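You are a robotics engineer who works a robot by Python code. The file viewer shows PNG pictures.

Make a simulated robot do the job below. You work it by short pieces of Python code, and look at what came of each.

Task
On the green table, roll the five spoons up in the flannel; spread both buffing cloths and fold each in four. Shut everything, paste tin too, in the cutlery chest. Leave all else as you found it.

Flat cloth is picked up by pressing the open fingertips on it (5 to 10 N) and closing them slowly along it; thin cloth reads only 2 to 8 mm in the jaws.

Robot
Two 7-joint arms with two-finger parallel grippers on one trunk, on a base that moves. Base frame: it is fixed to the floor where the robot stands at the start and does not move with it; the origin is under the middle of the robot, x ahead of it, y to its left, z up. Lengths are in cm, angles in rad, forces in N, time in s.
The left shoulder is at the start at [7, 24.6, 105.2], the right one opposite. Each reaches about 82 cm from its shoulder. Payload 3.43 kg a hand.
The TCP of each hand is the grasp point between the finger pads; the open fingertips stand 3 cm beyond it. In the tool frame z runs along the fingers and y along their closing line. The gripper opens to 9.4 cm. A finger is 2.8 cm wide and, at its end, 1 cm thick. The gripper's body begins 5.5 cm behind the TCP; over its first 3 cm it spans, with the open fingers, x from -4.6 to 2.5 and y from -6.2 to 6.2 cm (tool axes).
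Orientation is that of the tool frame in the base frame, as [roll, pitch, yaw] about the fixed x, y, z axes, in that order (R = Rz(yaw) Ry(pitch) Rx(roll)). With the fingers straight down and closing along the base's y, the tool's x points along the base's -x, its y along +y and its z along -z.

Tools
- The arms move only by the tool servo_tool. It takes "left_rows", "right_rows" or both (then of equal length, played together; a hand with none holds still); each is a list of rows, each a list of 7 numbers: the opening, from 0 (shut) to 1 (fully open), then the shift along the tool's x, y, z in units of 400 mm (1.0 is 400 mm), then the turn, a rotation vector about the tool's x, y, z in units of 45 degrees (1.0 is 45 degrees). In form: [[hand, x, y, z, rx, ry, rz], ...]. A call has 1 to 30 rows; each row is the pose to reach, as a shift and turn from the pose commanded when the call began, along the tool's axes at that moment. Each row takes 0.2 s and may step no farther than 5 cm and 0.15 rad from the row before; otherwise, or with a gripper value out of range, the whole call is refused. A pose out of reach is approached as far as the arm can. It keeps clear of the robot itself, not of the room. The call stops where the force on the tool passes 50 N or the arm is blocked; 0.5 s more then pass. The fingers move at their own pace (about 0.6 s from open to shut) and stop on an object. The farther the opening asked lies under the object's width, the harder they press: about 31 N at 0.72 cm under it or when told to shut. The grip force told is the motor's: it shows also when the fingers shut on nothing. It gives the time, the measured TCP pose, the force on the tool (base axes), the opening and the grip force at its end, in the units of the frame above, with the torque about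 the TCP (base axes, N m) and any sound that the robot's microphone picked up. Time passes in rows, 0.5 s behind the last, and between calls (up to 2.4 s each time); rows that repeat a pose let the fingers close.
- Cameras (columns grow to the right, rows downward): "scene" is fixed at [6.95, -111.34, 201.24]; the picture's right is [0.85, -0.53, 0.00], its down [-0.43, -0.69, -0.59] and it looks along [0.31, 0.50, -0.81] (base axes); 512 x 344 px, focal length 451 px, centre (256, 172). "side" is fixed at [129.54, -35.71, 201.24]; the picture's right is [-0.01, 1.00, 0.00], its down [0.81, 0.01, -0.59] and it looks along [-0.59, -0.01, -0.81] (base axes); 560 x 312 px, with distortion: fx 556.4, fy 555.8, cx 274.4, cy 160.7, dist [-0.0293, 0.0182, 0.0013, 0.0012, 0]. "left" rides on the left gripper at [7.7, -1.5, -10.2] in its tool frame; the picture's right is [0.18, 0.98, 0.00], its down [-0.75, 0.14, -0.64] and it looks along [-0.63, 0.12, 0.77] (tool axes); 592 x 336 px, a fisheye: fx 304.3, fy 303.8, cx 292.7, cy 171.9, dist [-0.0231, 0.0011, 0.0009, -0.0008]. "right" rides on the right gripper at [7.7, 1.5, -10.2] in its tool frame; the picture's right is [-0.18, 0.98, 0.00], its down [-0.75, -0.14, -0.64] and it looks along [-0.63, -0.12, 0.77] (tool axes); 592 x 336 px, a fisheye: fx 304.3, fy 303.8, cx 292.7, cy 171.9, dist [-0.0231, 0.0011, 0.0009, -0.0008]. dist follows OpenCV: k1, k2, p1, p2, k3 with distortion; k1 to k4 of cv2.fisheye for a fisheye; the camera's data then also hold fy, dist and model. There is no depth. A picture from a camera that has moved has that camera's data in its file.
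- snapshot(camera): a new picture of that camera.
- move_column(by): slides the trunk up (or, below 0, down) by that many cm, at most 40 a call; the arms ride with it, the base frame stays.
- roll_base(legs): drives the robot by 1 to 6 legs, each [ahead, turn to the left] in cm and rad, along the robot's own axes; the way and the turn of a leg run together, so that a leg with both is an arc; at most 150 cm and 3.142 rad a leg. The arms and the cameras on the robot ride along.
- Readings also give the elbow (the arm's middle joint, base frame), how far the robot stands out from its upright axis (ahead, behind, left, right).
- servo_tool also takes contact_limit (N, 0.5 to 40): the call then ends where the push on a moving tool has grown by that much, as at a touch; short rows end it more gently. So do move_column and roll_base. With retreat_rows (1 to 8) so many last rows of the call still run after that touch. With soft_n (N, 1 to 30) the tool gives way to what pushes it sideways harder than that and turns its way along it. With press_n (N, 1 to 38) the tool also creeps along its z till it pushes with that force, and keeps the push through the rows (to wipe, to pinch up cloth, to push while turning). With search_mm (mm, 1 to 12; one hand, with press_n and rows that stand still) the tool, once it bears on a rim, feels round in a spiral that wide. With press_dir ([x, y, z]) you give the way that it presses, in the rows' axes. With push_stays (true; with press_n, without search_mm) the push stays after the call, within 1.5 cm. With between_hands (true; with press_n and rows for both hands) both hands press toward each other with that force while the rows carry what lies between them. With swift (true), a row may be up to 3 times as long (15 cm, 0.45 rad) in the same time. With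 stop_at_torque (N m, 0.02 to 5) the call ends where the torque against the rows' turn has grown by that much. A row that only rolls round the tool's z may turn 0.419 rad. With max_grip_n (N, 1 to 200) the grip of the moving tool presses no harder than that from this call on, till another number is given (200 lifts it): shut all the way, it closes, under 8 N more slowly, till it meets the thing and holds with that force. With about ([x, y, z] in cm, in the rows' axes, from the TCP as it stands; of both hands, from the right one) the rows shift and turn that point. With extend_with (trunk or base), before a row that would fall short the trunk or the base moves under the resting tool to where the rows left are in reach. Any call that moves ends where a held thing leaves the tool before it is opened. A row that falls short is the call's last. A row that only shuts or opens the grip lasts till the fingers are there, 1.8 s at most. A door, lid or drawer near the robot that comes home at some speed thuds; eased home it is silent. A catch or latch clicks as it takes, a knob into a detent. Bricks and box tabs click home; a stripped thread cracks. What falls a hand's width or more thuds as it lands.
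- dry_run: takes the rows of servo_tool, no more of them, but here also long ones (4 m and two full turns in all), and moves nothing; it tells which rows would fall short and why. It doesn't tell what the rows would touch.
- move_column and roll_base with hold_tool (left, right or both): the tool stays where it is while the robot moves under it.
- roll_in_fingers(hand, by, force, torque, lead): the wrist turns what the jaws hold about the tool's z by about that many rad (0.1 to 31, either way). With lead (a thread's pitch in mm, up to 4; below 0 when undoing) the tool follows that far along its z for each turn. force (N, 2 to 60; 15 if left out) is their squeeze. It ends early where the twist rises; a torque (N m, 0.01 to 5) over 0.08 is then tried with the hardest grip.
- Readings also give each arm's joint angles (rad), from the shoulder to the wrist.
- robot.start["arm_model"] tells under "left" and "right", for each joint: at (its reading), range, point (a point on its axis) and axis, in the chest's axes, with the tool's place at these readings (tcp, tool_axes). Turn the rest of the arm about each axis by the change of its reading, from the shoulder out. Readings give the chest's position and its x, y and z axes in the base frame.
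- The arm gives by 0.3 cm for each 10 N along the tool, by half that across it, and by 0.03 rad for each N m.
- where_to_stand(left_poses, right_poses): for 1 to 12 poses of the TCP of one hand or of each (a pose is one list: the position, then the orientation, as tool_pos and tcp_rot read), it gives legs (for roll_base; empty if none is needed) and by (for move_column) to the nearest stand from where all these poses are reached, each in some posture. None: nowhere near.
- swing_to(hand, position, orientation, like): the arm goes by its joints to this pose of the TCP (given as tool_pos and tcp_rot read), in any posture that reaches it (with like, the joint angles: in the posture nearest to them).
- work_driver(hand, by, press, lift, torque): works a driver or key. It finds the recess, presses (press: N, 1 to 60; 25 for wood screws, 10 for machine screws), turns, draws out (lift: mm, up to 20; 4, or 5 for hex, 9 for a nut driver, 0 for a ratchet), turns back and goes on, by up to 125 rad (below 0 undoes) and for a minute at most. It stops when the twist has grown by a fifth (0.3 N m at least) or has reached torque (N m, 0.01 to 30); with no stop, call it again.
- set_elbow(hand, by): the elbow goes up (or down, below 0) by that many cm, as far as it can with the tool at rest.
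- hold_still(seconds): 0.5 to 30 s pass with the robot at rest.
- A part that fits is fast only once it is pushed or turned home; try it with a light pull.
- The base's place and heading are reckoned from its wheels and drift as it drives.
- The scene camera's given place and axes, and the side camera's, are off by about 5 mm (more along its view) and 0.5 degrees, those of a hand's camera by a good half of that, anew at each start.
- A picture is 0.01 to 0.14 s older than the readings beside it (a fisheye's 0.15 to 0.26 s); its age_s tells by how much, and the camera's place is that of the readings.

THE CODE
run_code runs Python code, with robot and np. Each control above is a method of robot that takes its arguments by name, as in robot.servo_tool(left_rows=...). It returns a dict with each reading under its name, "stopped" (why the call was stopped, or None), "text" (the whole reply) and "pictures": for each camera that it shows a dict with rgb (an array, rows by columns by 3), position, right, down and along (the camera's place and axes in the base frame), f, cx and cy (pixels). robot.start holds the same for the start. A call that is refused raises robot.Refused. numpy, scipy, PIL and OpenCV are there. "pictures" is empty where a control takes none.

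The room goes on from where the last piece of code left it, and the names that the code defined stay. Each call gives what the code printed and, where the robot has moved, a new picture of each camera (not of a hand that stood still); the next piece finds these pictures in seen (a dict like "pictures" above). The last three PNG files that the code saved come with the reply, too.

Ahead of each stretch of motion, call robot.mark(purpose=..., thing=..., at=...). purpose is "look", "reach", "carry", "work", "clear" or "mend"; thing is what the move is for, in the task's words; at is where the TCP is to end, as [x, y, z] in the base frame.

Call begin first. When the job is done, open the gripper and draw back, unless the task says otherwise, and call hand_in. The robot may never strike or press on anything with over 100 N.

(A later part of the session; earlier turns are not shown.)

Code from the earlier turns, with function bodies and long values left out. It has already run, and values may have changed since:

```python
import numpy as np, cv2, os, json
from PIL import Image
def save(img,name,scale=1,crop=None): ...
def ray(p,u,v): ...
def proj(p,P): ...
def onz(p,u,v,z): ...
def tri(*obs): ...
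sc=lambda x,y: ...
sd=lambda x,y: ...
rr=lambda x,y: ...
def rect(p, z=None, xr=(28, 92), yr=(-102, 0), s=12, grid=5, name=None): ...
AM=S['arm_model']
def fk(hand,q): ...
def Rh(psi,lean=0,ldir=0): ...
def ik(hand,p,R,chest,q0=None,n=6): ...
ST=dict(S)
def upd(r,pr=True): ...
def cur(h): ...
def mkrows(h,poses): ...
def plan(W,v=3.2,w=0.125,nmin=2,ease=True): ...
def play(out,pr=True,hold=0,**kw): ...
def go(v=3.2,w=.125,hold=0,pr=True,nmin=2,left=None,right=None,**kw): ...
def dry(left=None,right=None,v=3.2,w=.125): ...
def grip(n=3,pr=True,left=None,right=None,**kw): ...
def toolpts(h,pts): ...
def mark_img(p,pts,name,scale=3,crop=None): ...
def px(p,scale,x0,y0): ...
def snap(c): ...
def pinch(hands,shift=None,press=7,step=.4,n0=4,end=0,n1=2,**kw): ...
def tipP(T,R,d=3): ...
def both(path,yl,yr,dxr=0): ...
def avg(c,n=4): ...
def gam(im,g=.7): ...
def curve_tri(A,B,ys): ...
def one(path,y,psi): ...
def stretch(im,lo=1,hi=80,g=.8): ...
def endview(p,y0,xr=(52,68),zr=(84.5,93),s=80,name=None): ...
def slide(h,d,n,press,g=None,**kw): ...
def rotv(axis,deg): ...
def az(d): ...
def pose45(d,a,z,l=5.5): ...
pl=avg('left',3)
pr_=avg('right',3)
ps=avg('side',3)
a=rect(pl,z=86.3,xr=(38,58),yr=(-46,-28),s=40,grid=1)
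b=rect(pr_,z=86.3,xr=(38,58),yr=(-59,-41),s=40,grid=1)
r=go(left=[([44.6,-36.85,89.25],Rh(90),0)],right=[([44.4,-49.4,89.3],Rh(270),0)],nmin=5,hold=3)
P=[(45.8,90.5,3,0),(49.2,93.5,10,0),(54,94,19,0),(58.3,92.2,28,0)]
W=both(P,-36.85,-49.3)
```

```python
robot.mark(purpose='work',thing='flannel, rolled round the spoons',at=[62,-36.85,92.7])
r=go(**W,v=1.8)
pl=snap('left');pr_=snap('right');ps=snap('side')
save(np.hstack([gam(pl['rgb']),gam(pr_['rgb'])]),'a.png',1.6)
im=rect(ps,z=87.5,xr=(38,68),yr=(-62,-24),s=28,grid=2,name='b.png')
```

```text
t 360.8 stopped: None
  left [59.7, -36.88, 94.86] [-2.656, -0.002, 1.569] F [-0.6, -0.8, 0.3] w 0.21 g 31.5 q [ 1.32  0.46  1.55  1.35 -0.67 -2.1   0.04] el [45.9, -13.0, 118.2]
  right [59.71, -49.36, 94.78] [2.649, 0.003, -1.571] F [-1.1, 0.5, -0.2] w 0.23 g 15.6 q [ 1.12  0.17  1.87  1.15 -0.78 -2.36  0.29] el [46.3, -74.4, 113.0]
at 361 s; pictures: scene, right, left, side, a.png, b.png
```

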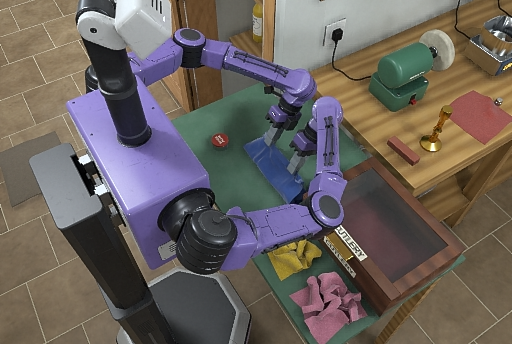

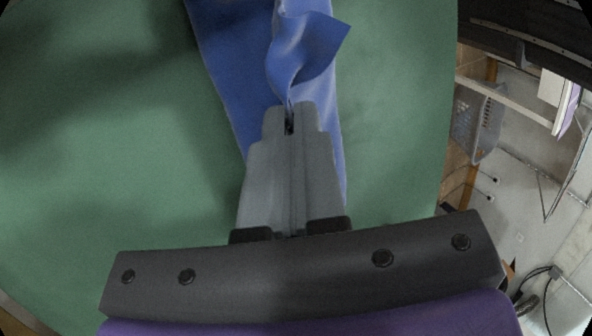

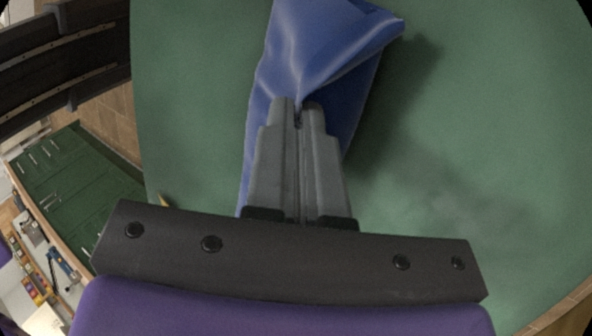

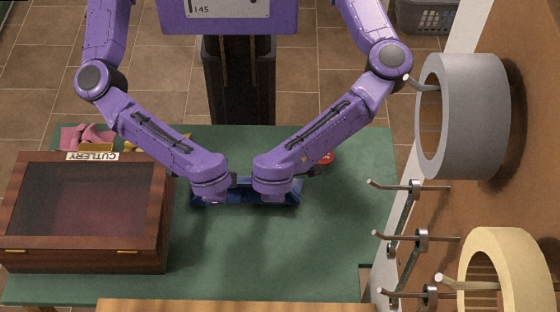

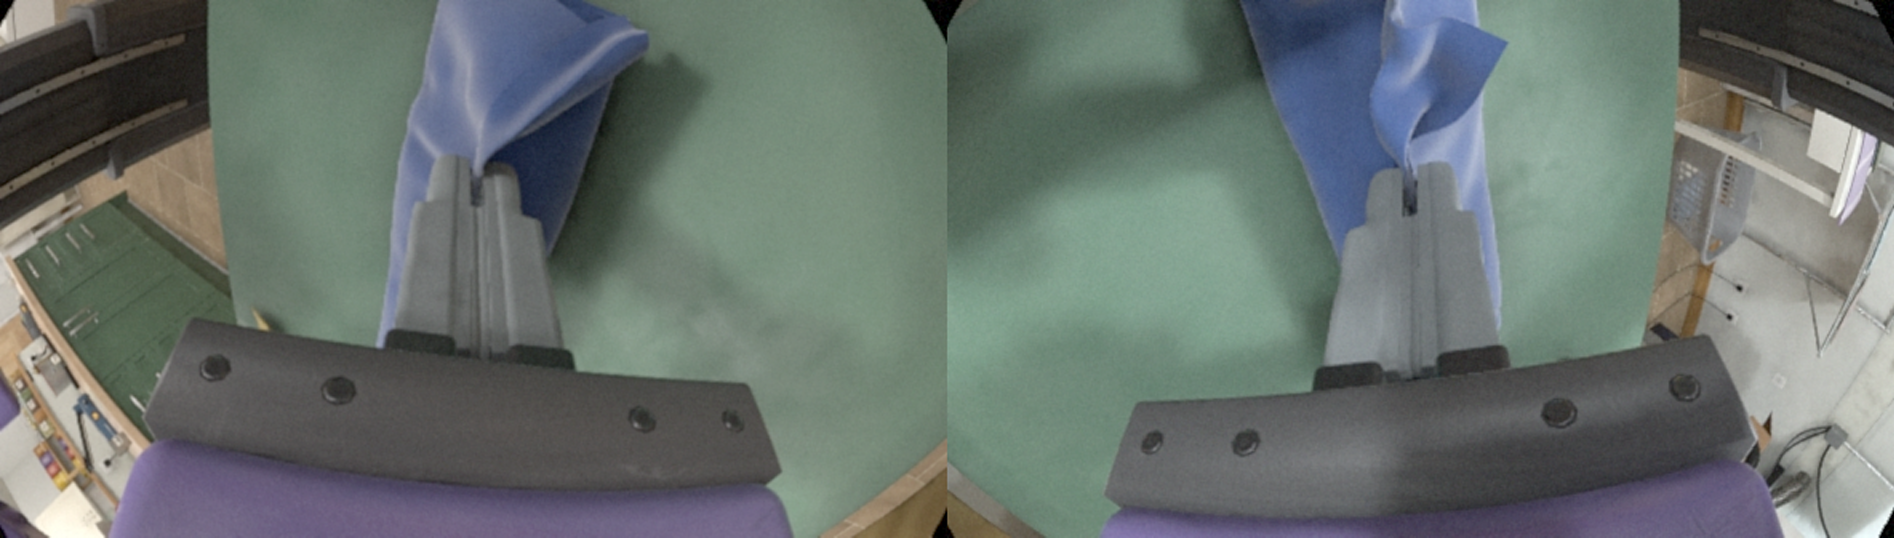

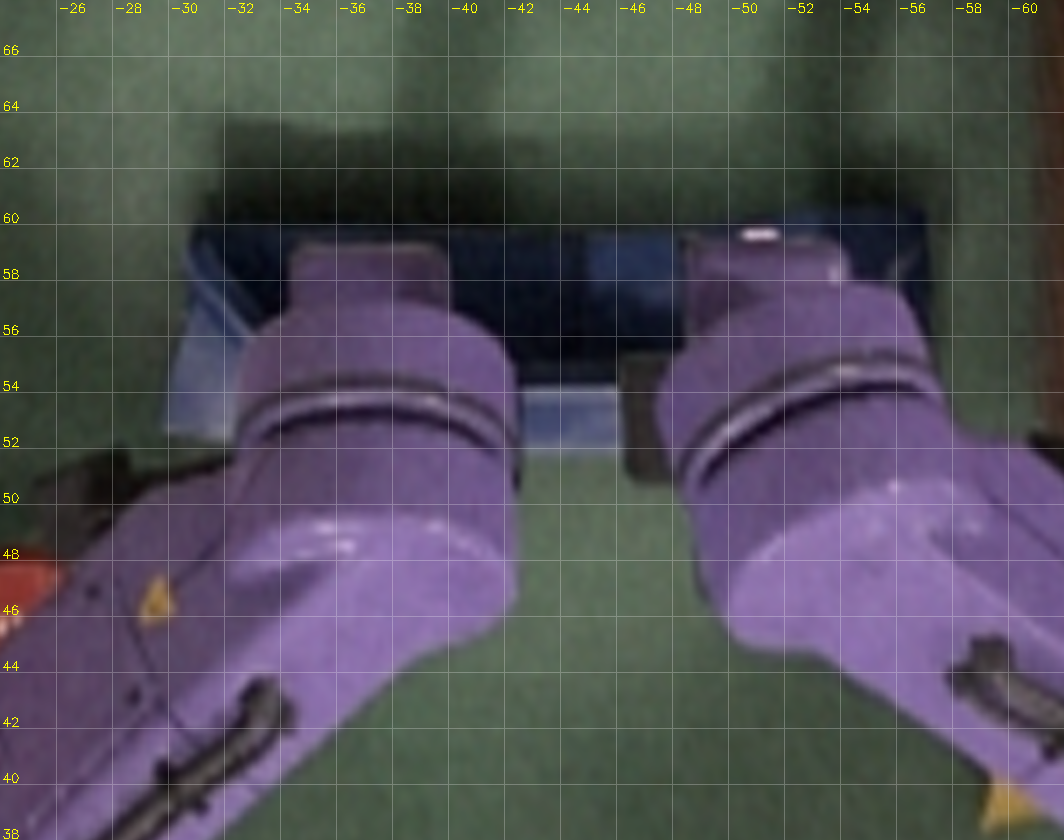

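```python
P=[(61,90.7,30,0),(63,89.3,31,0)]
W=both(P,-36.85,-49.3)
d=dry(**W)
r=go(**W,v=1.0)
pl=snap('left');pr_=snap('right');ps=snap('side');pc=snap('scene')
a=rect(pl,z=88,xr=(50,70),yr=(-46,-28),s=40,grid=1);b=rect(pr_,z=88,xr=(50,70),yr=(-59,-41),s=40,grid=1)
Image.fromarray(gam(np.hstack([a,b]))).save('a.png')
im=rect(ps,z=87.5,xr=(44,70),yr=(-62,-24),s=28,grid=2,name='b.png')
save(pc['rgb'],'c.png',10,(225,115,335,215))
```

```text
4 rows; every row is in reach
t 363.0 stopped: None
  left [64.59, -36.83, 91.84] [-2.595, 0.002, 1.571] F [-0.7, -0.3, 0.7] w 0.21 g 31.0 q [ 1.29  0.24  1.53  0.88 -0.62 -2.19 -0.15] el [47.2, -19.3, 116.9]
  right [64.58, -49.25, 91.88] [2.601, -0.007, -1.571] F [-1.3, 0.4, -0.3] w 0.23 g 16.0 q [ 1.17 -0.11  1.92  0.55 -0.9  -2.37 -0.02] el [46.4, -66.6, 114.6]
at 363 s; pictures: scene, right, left, side, a.png, b.png, c.png
```

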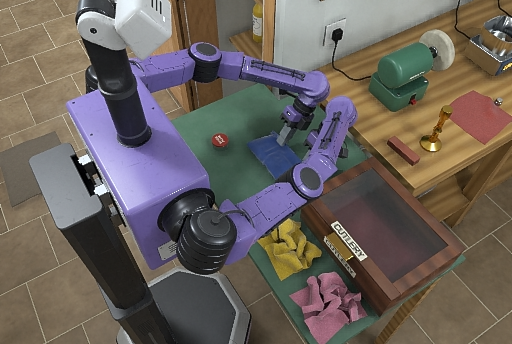

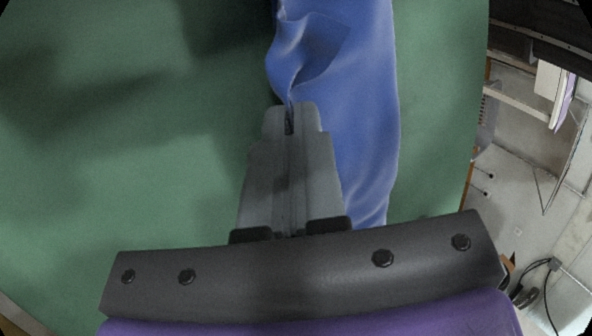

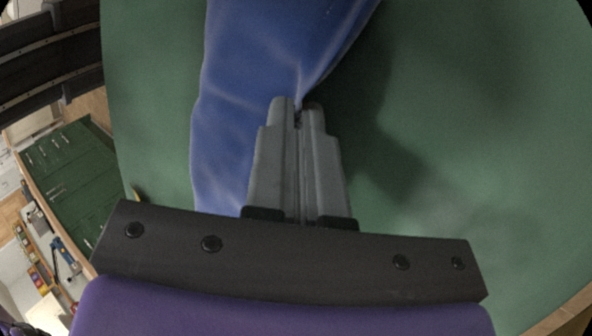

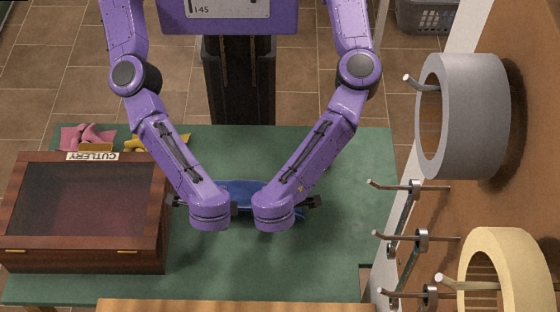

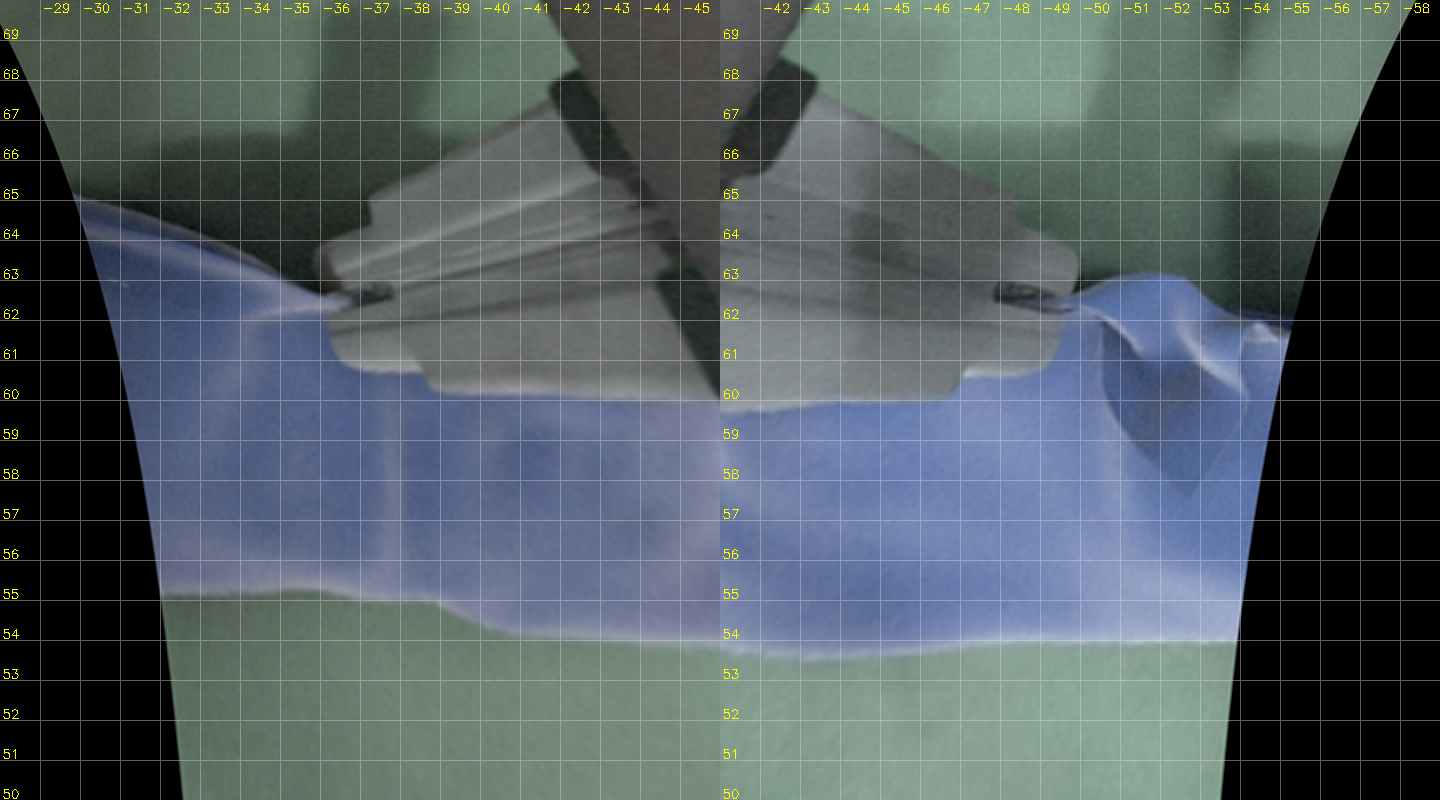

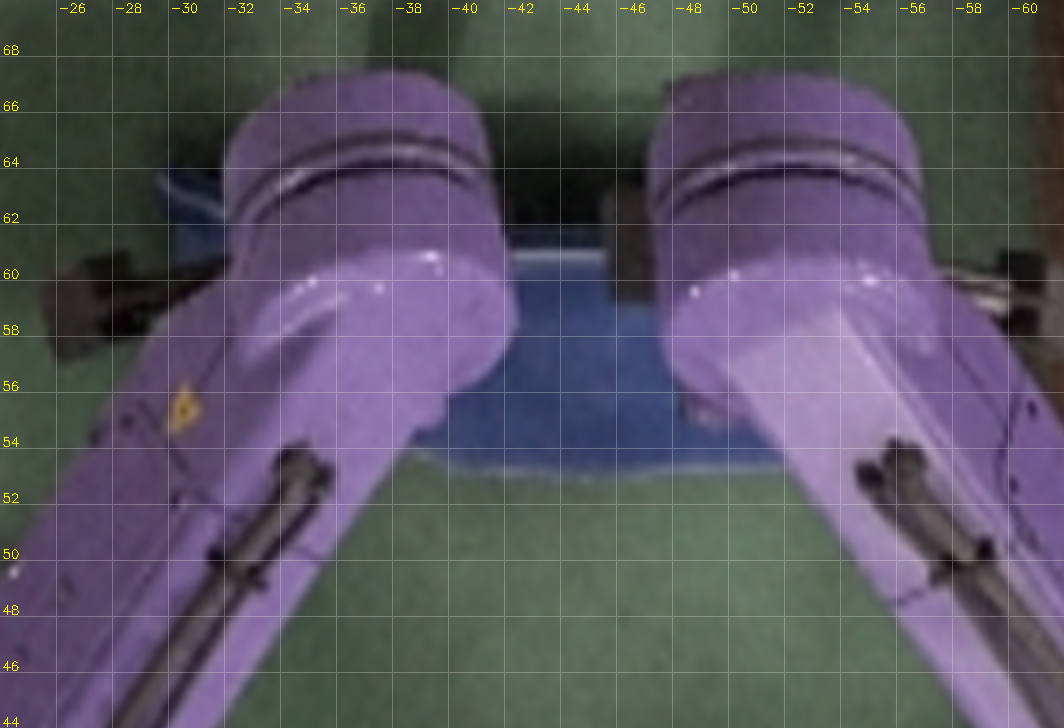

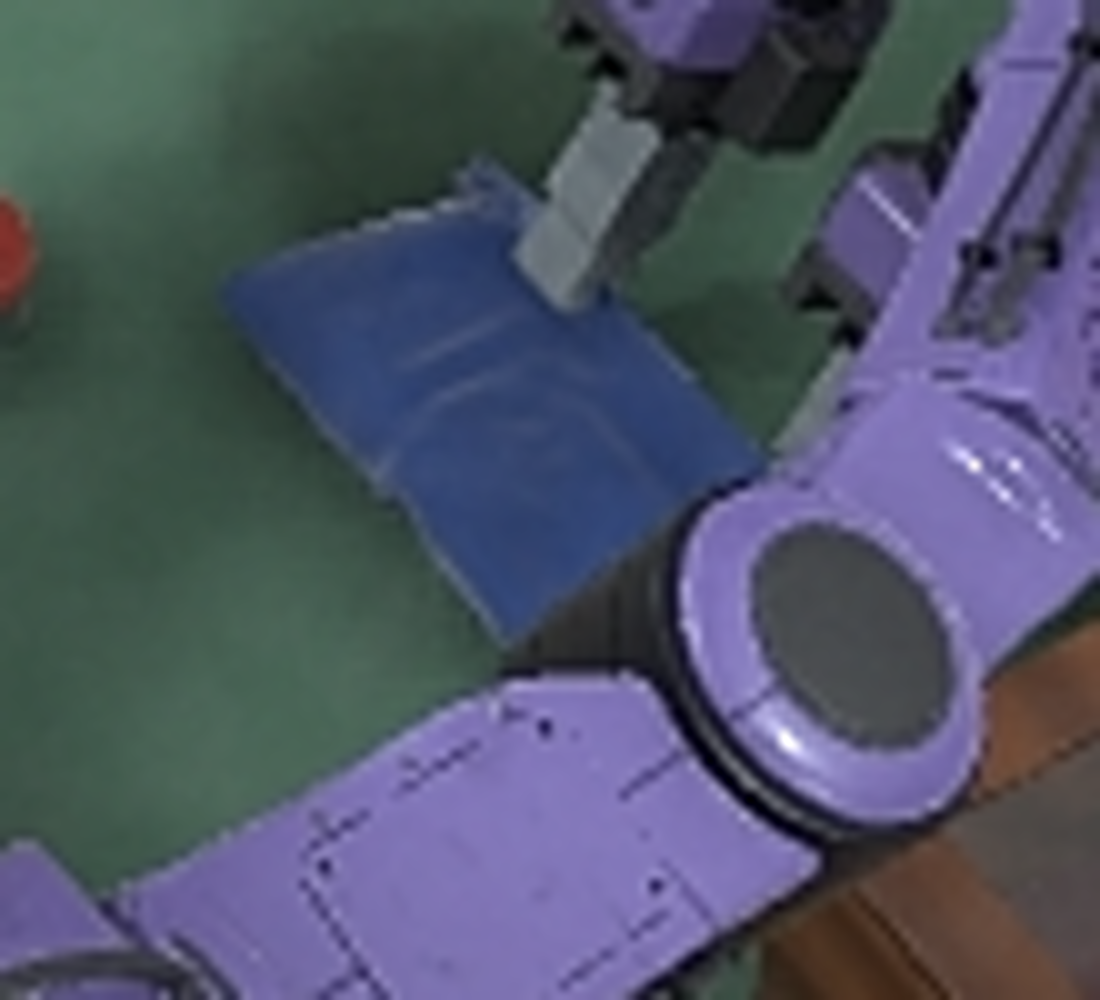

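```python
P=[(63.6,88.4,27,0),(63.7,87.4,24,0)]
W=both(P,-36.85,-49.3)
d=dry(**W)
r=go(**W,v=.6,hold=2)
pl=snap('left');pr_=snap('right');ps=snap('side');pc=snap('scene')
a=rect(pl,z=88,xr=(50,70),yr=(-46,-28),s=40,grid=1);b=rect(pr_,z=88,xr=(50,70),yr=(-59,-41),s=40,grid=1)
Image.fromarray(gam(np.hstack([a,b]))).save('a.png')
save(pc['rgb'],'c.png',10,(225,115,335,215))
```

```text
3 rows; every row is in reach
t 364.5 stopped: None
  left [64.93, -36.88, 90.08] [-2.726, 0.002, 1.567] F [-0.3, -0.7, 0.6] w 0.21 g 31.1 q [ 1.25  0.3   1.57  1.02 -0.84 -2.02 -0.19] el [46.6, -17.4, 116.0]
  right [64.9, -49.35, 90.07] [2.721, 0.007, -1.571] F [-0.6, 0.4, 0.1] w 0.23 g 16.7 q [ 1.12 -0.01  1.89  0.75 -1.05 -2.19 -0.07] el [46.2, -69.4, 113.1]
at 365 s; pictures: scene, right, left, side, a.png, c.png
```

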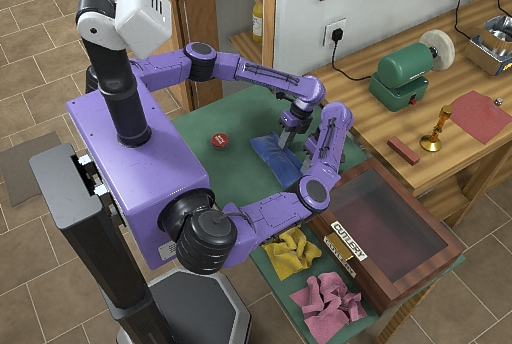

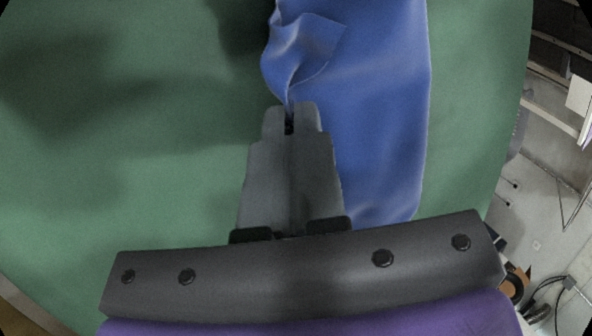

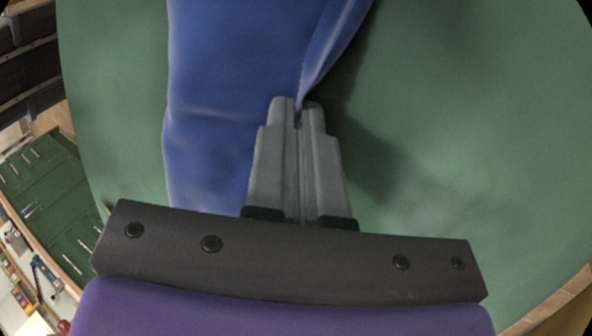

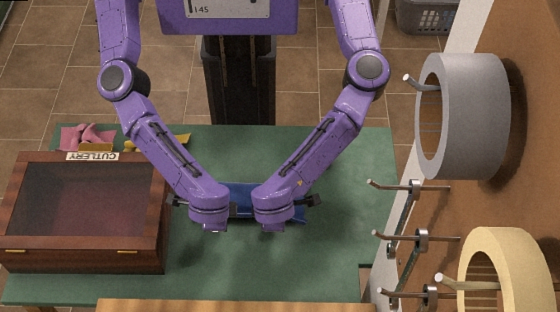

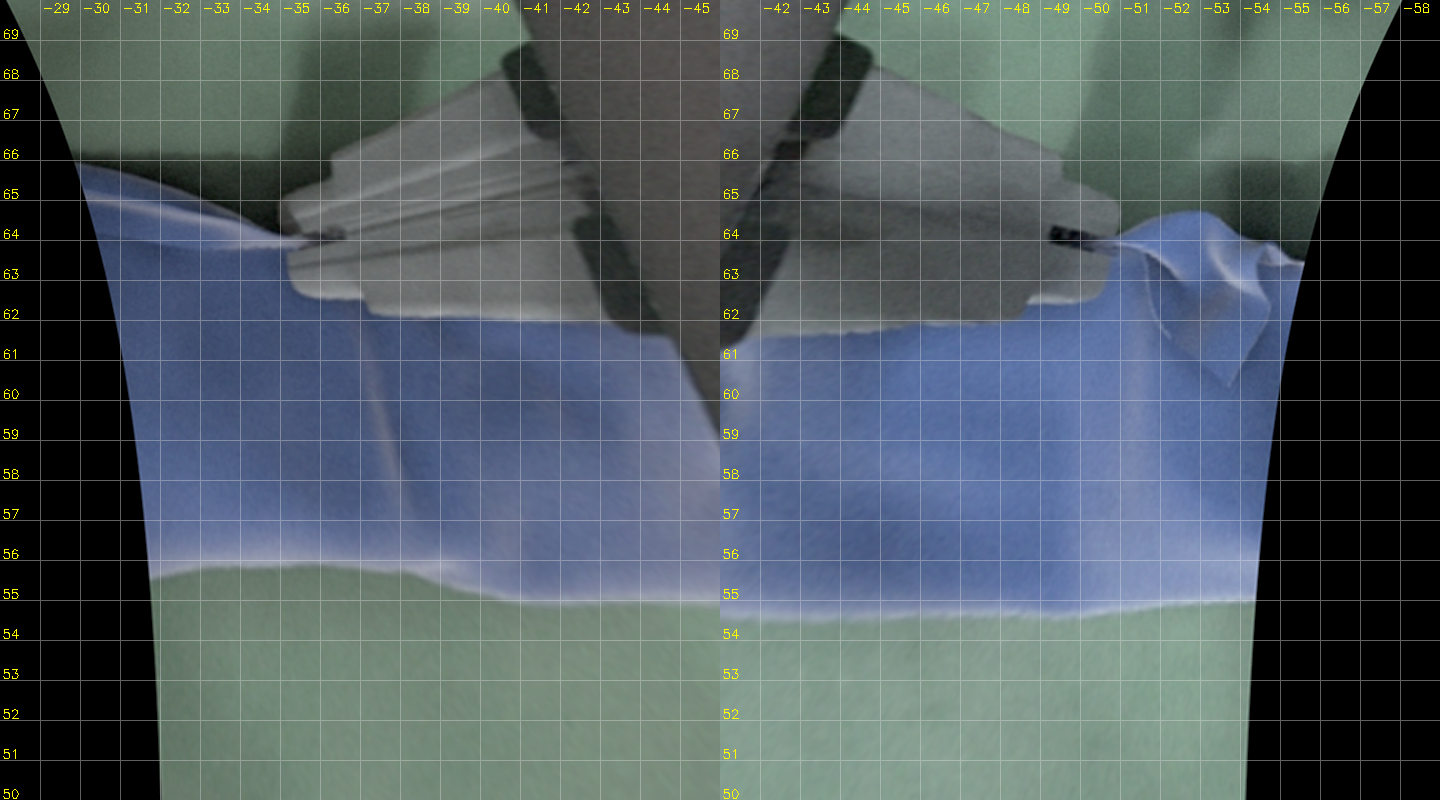

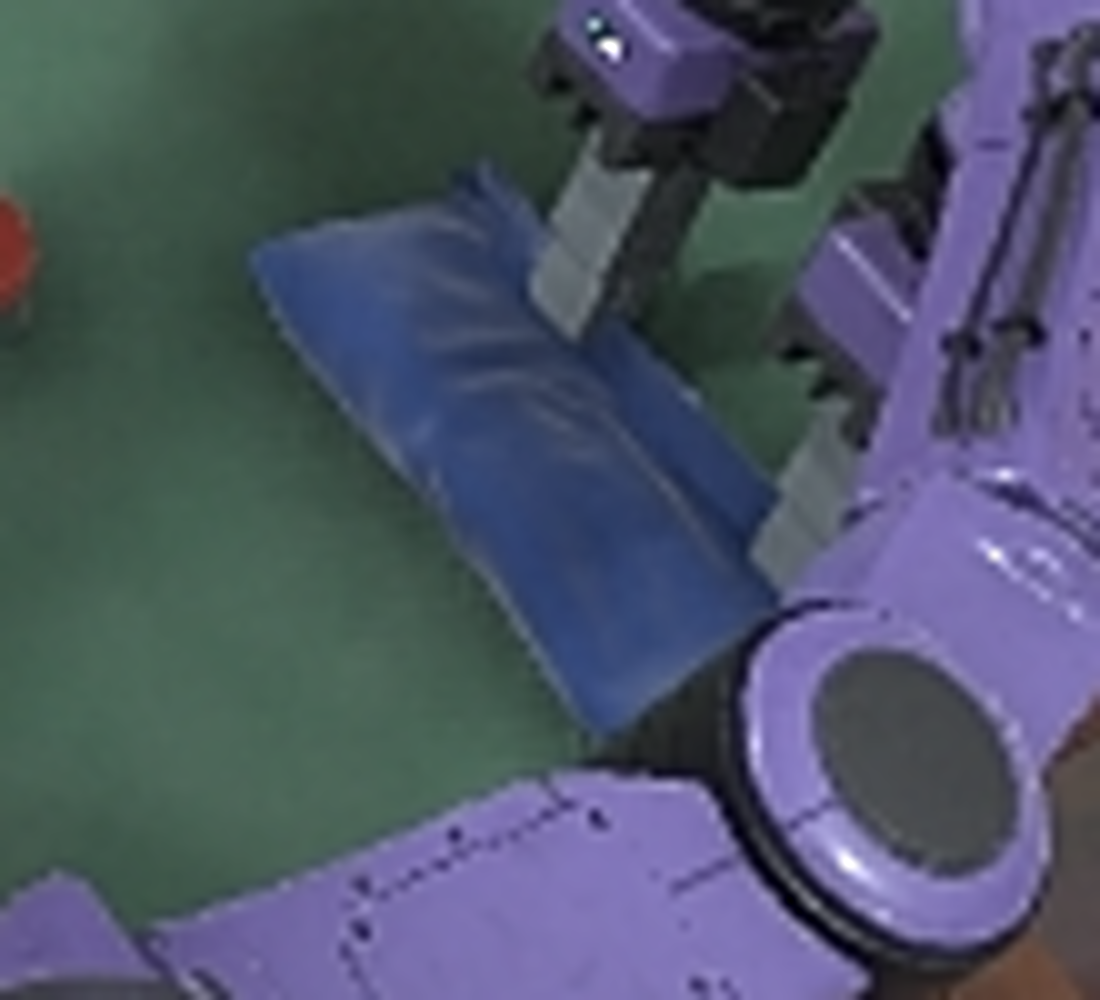

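```python
print(AM['right']['range'],AM['left']['range'])
ch=np.array(ST['chest position'])
qr=ST['right_joint angles'];ql=ST['left_joint angles']
for psi in (90,100,270):
    for x,ln in((59,0),(59,40),(67,0)):
        R=Rh(psi,ln);print(psi,x,ln,ik('right',tipP([x,-55.5,87],R),R,ch,qr))
```

```text
[[-1.15192, 2.96706], [-0.40143, 2.56563], [-2.56563, 2.56563], [0.03491, 2.51327], [-2.86234, 2.86234], [-2.86234, 2.86234], [-3.00197, 3.00197]] [[-1.15192, 2.96706], [-0.40143, 2.56563], [-2.56563, 2.56563], [0.03491, 2.51327], [-2.86234, 2.86234], [-2.86234, 2.86234], [-3.00197, 3.00197]]
90 59 0 (np.float64(0.0), array([ 2.09, -0.08,  0.43,  1.7 , -0.55, -0.61,  2.64]), array([ 46., -69., 137.]))
90 59 40 (np.float64(0.0), array([ 1.02,  0.09,  2.  ,  0.78, -0.71, -2.62, -2.95]), array([ 45., -73., 111.]))
90 67 0 (np.float64(0.0), array([ 1.9 , -0.  ,  0.51,  1.33, -0.5 , -0.88,  2.57]), array([ 48., -71., 132.]))
100 59 0 (np.float64(0.0), array([ 1.98,  0.12,  0.6 ,  1.7 , -0.88, -0.79,  2.74]), array([ 47., -74., 134.]))
100 59 40 (np.float64(0.0), array([ 1.61, -0.17,  0.33,  0.78,  0.45, -1.84,  2.33]), array([ 48., -67., 123.]))
100 67 0 (np.float64(0.0), array([ 1.89,  0.02,  0.54,  1.33, -0.54, -0.9 ,  2.42]), array([ 48., -72., 132.]))
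270 59 0 (np.float64(0.0), array([ 1.34,  0.53,  1.39,  1.7 , -1.36, -1.56,  0.11]), array([ 45., -85., 118.]))
270 59 40 (np.float64(0.0), array([ 1.35,  0.1 ,  1.2 ,  0.78, -0.3 , -2.1 , -0.23]), array([ 48., -73., 118.]))
270 67 0 (np.float64(0.0), array([ 1.33,  0.38,  1.45,  1.33, -1.28, -1.57, -0.12]), array([ 47., -81., 118.]))
at 365 s; pictures: none, as the robot has not moved
```

```python
r=go(**both([(63.8,87.0,22,0)],-36.85,-49.3),v=.8,pr=False)
grip(3,left=1.3,right=1.3,pr=False)
P=[(65.4,87.1,14,1.3),(67.2,87.3,5,1.3),(67.0,90.5,0,1.3),(63.5,92.5,-5,1.3)]
W=both(P,-36.85,-49.3)
d=dry(**W)
r=go(**W,v=1.4,hold=1)
pl=snap('left');pr_=snap('right');ps=avg('side',2);pc=avg('scene',2)
a=rect(pl,z=87.3,xr=(52,72),yr=(-46,-28),s=40,grid=1);b=rect(pr_,z=87.3,xr=(52,72),yr=(-59,-41),s=40,grid=1)
Image.fromarray(gam(np.hstack([a,b]))).save('a.png')
im=gam(rect(ps,z=87.5,xr=(48,72),yr=(-62,-24),s=32,grid=2));Image.fromarray(im).save('b.png')
save(pc['rgb'],'c.png',10,(225,115,335,215))
```

```text
7 rows; every row is in reach
t 369.6 stopped: None
  left [63.3, -36.88, 95.52] [3.054, -0.002, 1.571] F [0.3, 0.1, -0.6] w 1.31 g 0.0 q [ 1.32  0.62  1.58  1.72 -1.35 -1.71  0.06] el [43.9, -8.7, 118.7]
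  right [63.18, -49.37, 95.52] [-3.049, -0.002, -1.572] F [0.9, 0.7, 0.3] w 1.31 g 0.0 q [ 1.1   0.32  1.84  1.55 -1.45 -1.99  0.24] el [45.6, -78.9, 112.7]
at 370 s; pictures: scene, right, left, side, a.png, b.png, c.png
```

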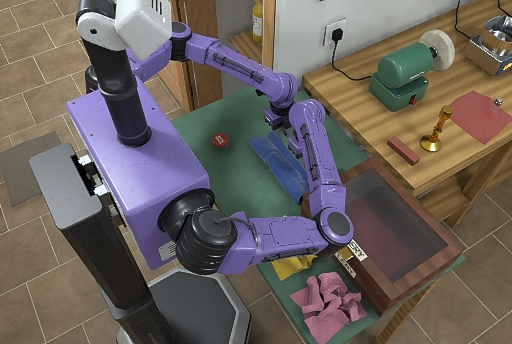

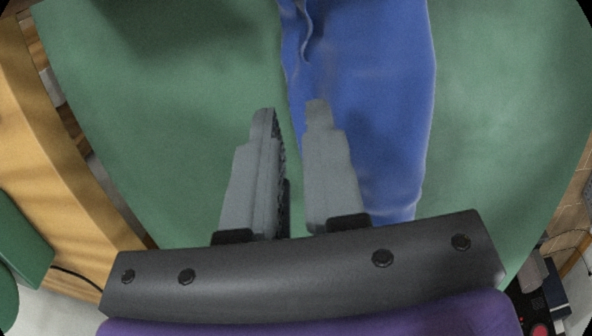

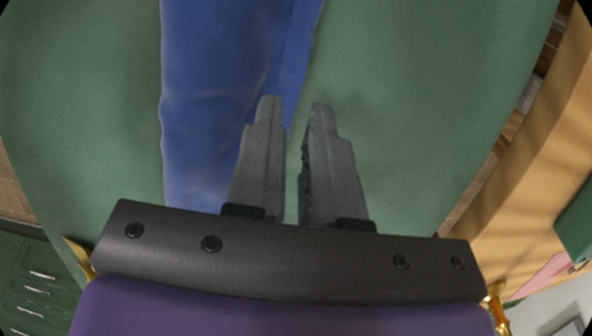

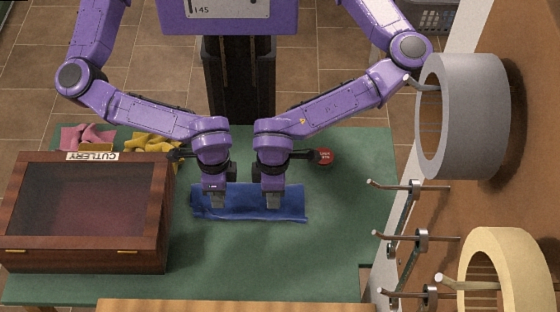

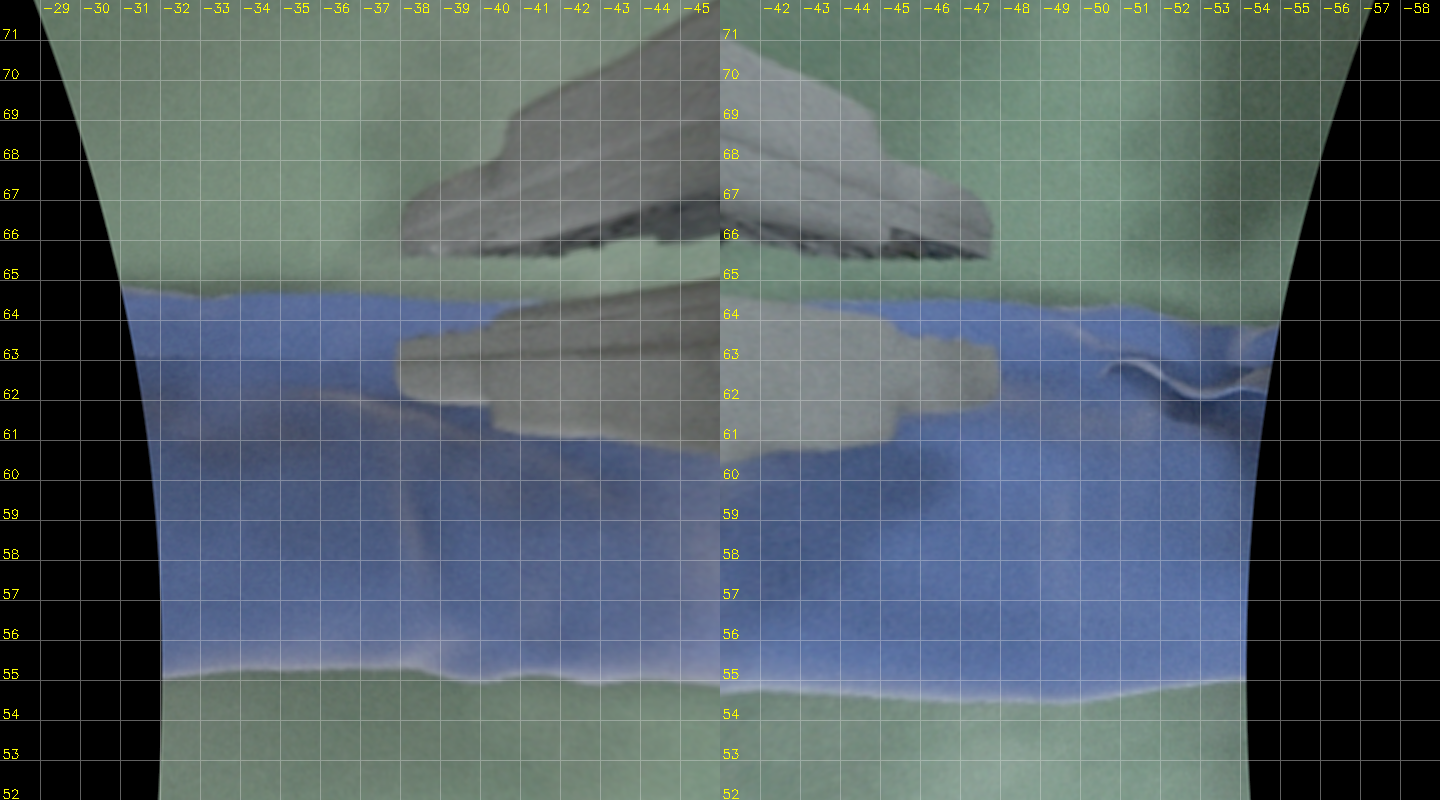

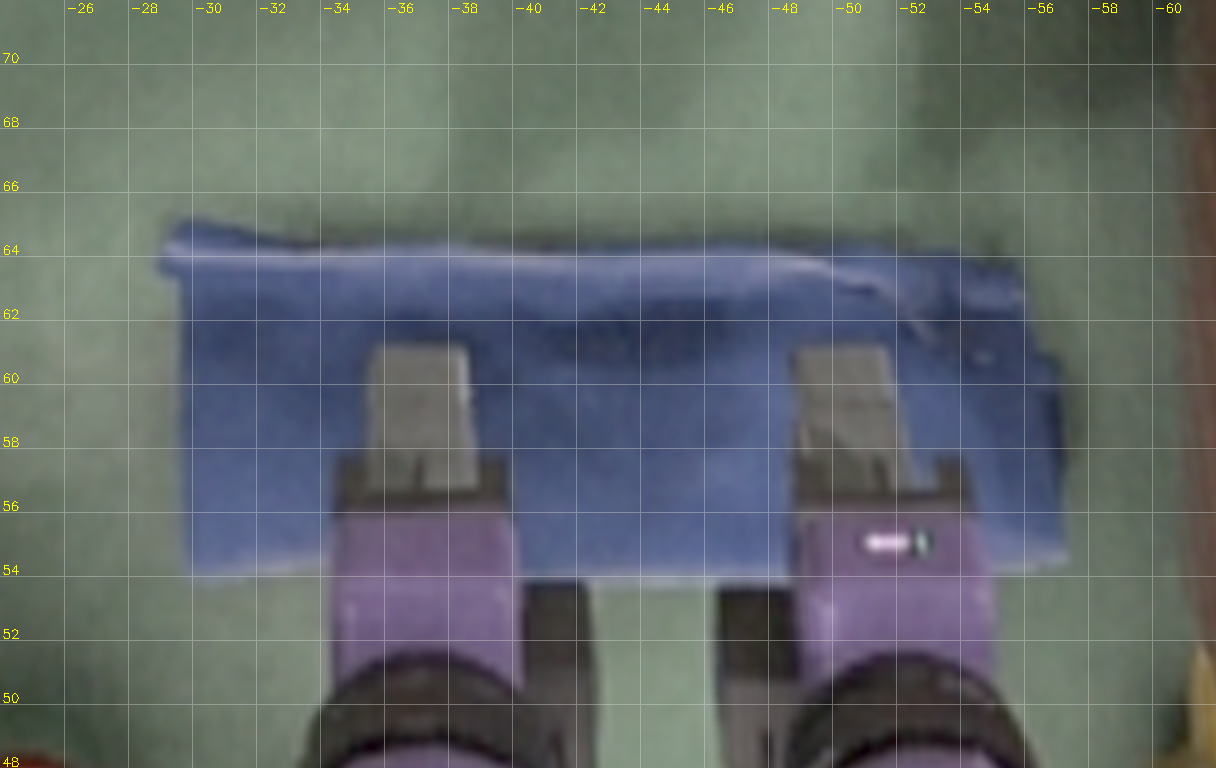

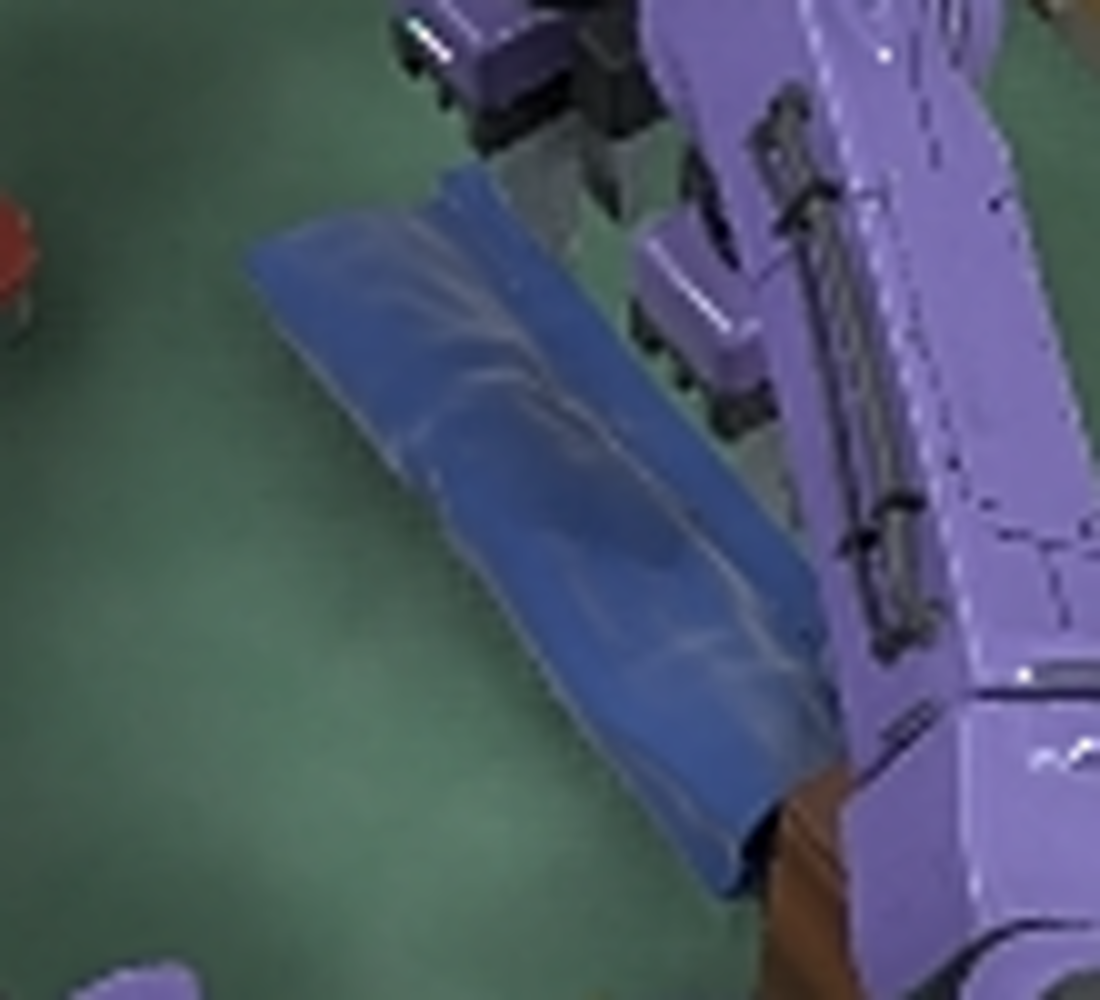

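```python
robot.mark(purpose='work',thing='flannel roll, tightened',at=[59.6,-36.85,89.75])
r=go(left=[([59.2,-36.85,94.6],Rh(90),8.6),([58.4,-36.85,92.6],Rh(90),9.0),([58.35,-36.85,89.8],Rh(90),9.0)],
     right=[([59.2,-49.4,94.6],Rh(270),8.6),([58.4,-49.5,92.6],Rh(270),9.0),([58.3,-49.5,89.8],Rh(270),9.0)],v=1.3,hold=1)
r=go(left=[([59.7,-36.85,89.8],Rh(90),6.2)],right=[([59.65,-49.5,89.8],Rh(270),6.2)],nmin=7,hold=3,max_grip_n=4)
pl=snap('left');pr_=snap('right');ps=avg('side',2);pc=avg('scene',2)
save(np.hstack([gam(pl['rgb']),gam(pr_['rgb'])]),'a.png',1.6)
im=gam(rect(ps,z=87.5,xr=(48,72),yr=(-62,-24),s=32,grid=2));Image.fromarray(im).save('b.png')
```

```text
t 371.9 stopped: None
  left [58.33, -36.85, 89.81] [-3.14, -0.005, 1.571] F [-0.3, 0.3, 0.5] w 8.83 g 0.0 q [ 1.23  0.65  1.5   1.77 -1.4  -1.64  0.09] el [42.9, -8.2, 116.6]
  right [58.34, -49.45, 89.83] [-3.142, 0.0, -1.573] F [0.1, 0.3, 0.4] w 8.83 g 0.0 q [ 0.99  0.35  1.78  1.61 -1.49 -1.92  0.25] el [43.8, -79.7, 110.1]
t 374.0 stopped: None
  left [59.67, -36.87, 89.78] [-3.14, 0.003, 1.571] F [-0.9, 0.4, -0.7] w 6.14 g 0.1 q [ 1.23  0.63  1.52  1.72 -1.4  -1.64  0.04] el [43.1, -8.6, 116.3]
  right [59.65, -49.52, 89.74] [3.14, 0.0, -1.566] F [-0.5, 0.4, 0.2] w 6.16 g 0.1 q [ 1.    0.33  1.79  1.55 -1.48 -1.91  0.2 ] el [44.1, -79.2, 110.3]
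at 374 s; pictures: scene, right, left, side, a.png, b.png
```

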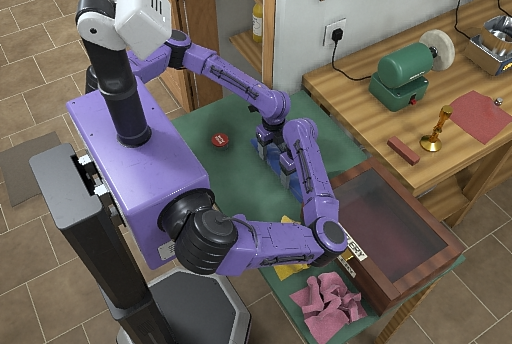

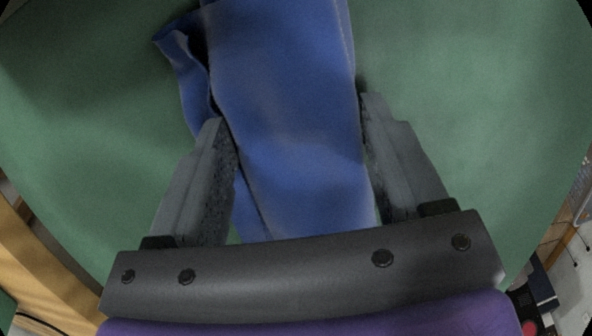

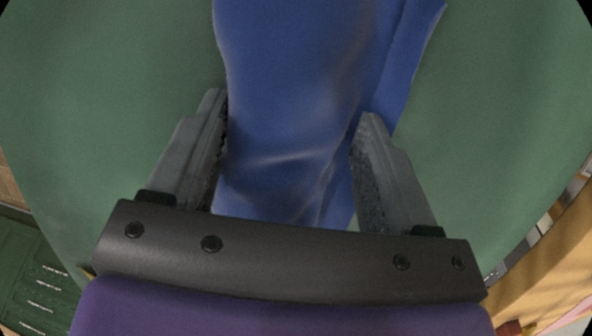

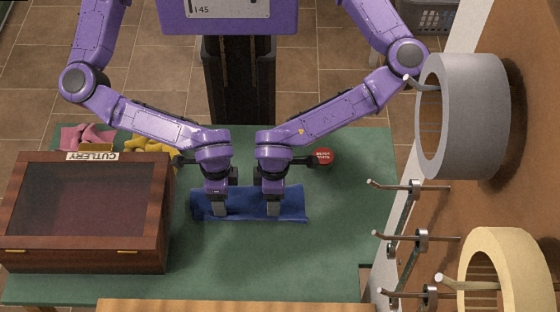

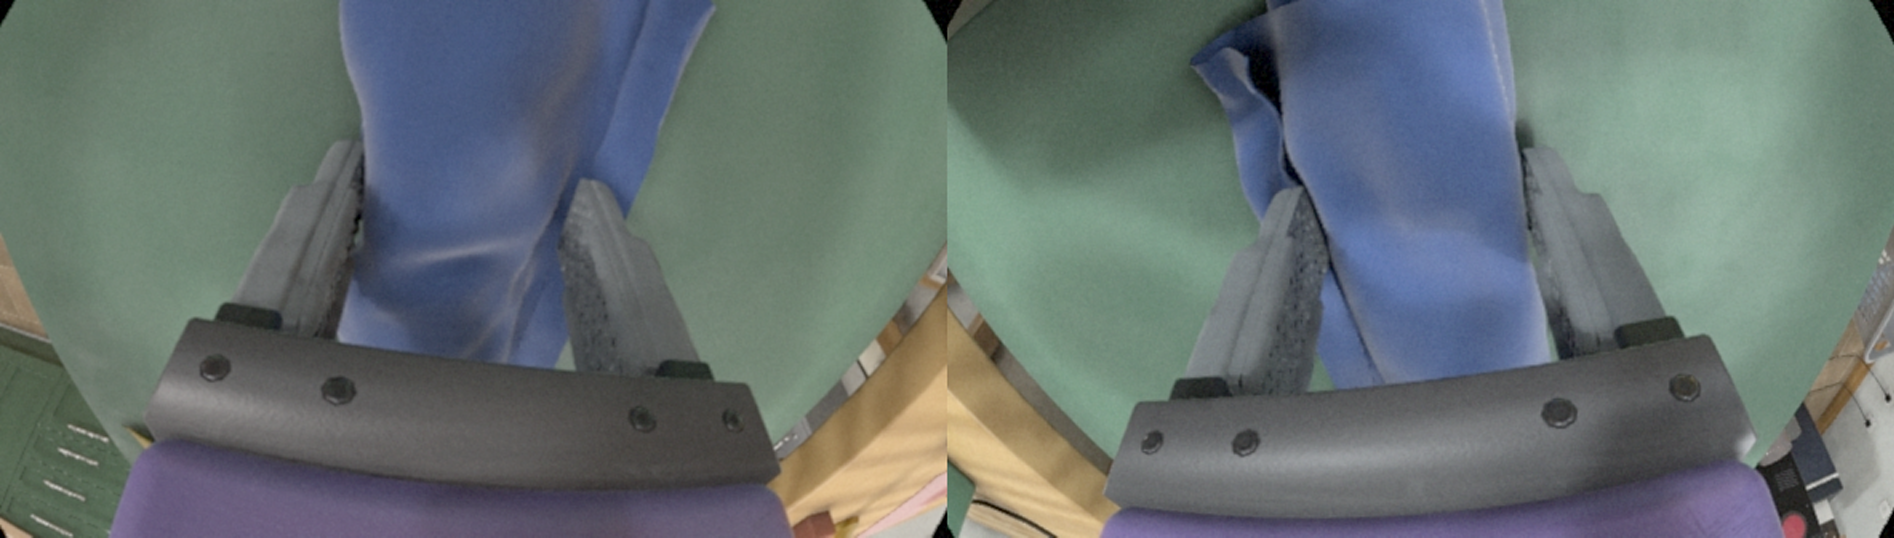

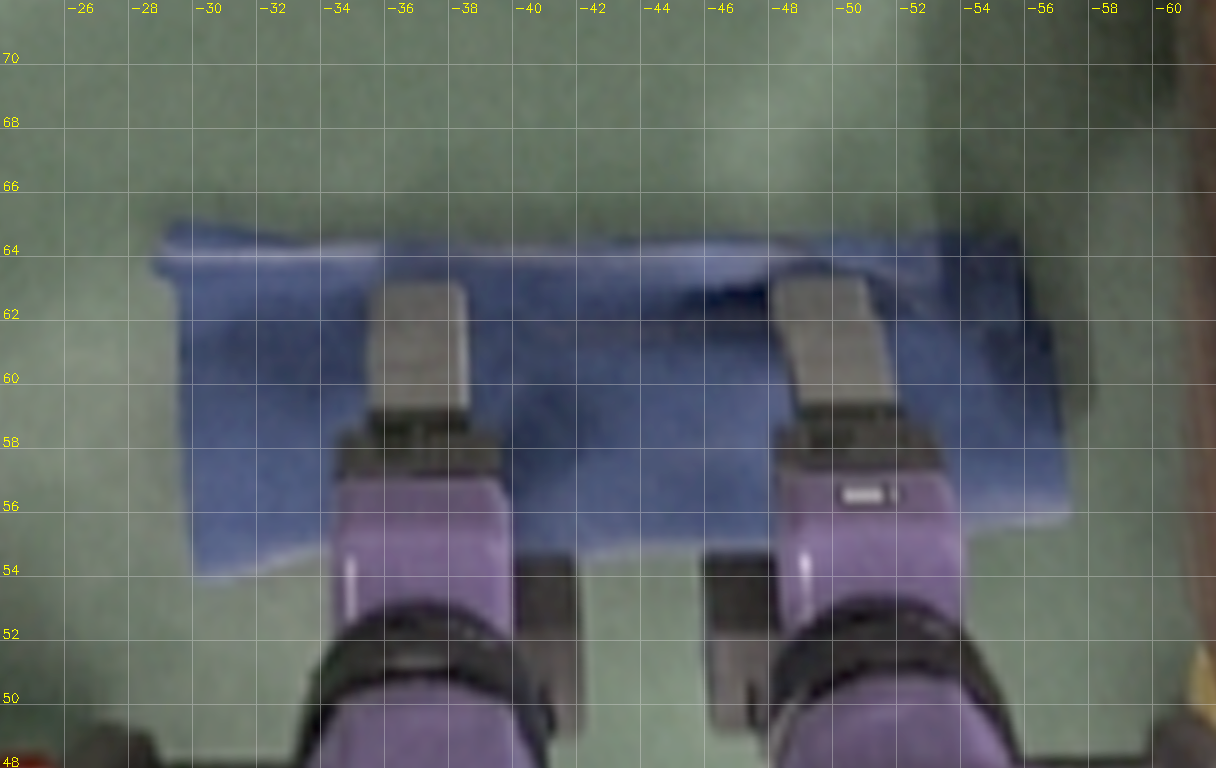

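```python
r=go(left=[([60.25,-36.85,89.7],Rh(90),5.1)],right=[([60.2,-49.5,89.7],Rh(270),5.1)],nmin=6,hold=3,max_grip_n=4)
pl=snap('left');pr_=snap('right');ps=avg('side',2);pc=avg('scene',2)
save(np.hstack([gam(pl['rgb']),gam(pr_['rgb'])]),'a.png',1.6)
im=gam(rect(ps,z=87.5,xr=(48,72),yr=(-62,-24),s=32,grid=2));Image.fromarray(im).save('b.png')
save(pc['rgb'],'c.png',10,(225,115,335,215))
```

```text
t 376.8 stopped: None
  left [60.22, -36.85, 89.73] [-3.141, 0.0, 1.571] F [-0.9, -0.2, 0.1] w 4.95 g 0.2 q [ 1.23  0.62  1.52  1.7  -1.39 -1.64  0.03] el [43.3, -8.9, 116.3]
  right [60.1, -49.49, 89.81] [3.142, 0.0, -1.574] F [-0.1, 0.5, 1.6] w 4.95 g 2.1 q [ 1.01  0.33  1.78  1.53 -1.48 -1.9   0.2 ] el [44.3, -79.1, 110.4]
at 377 s; pictures: scene, right, left, side, a.png, b.png, c.png
```

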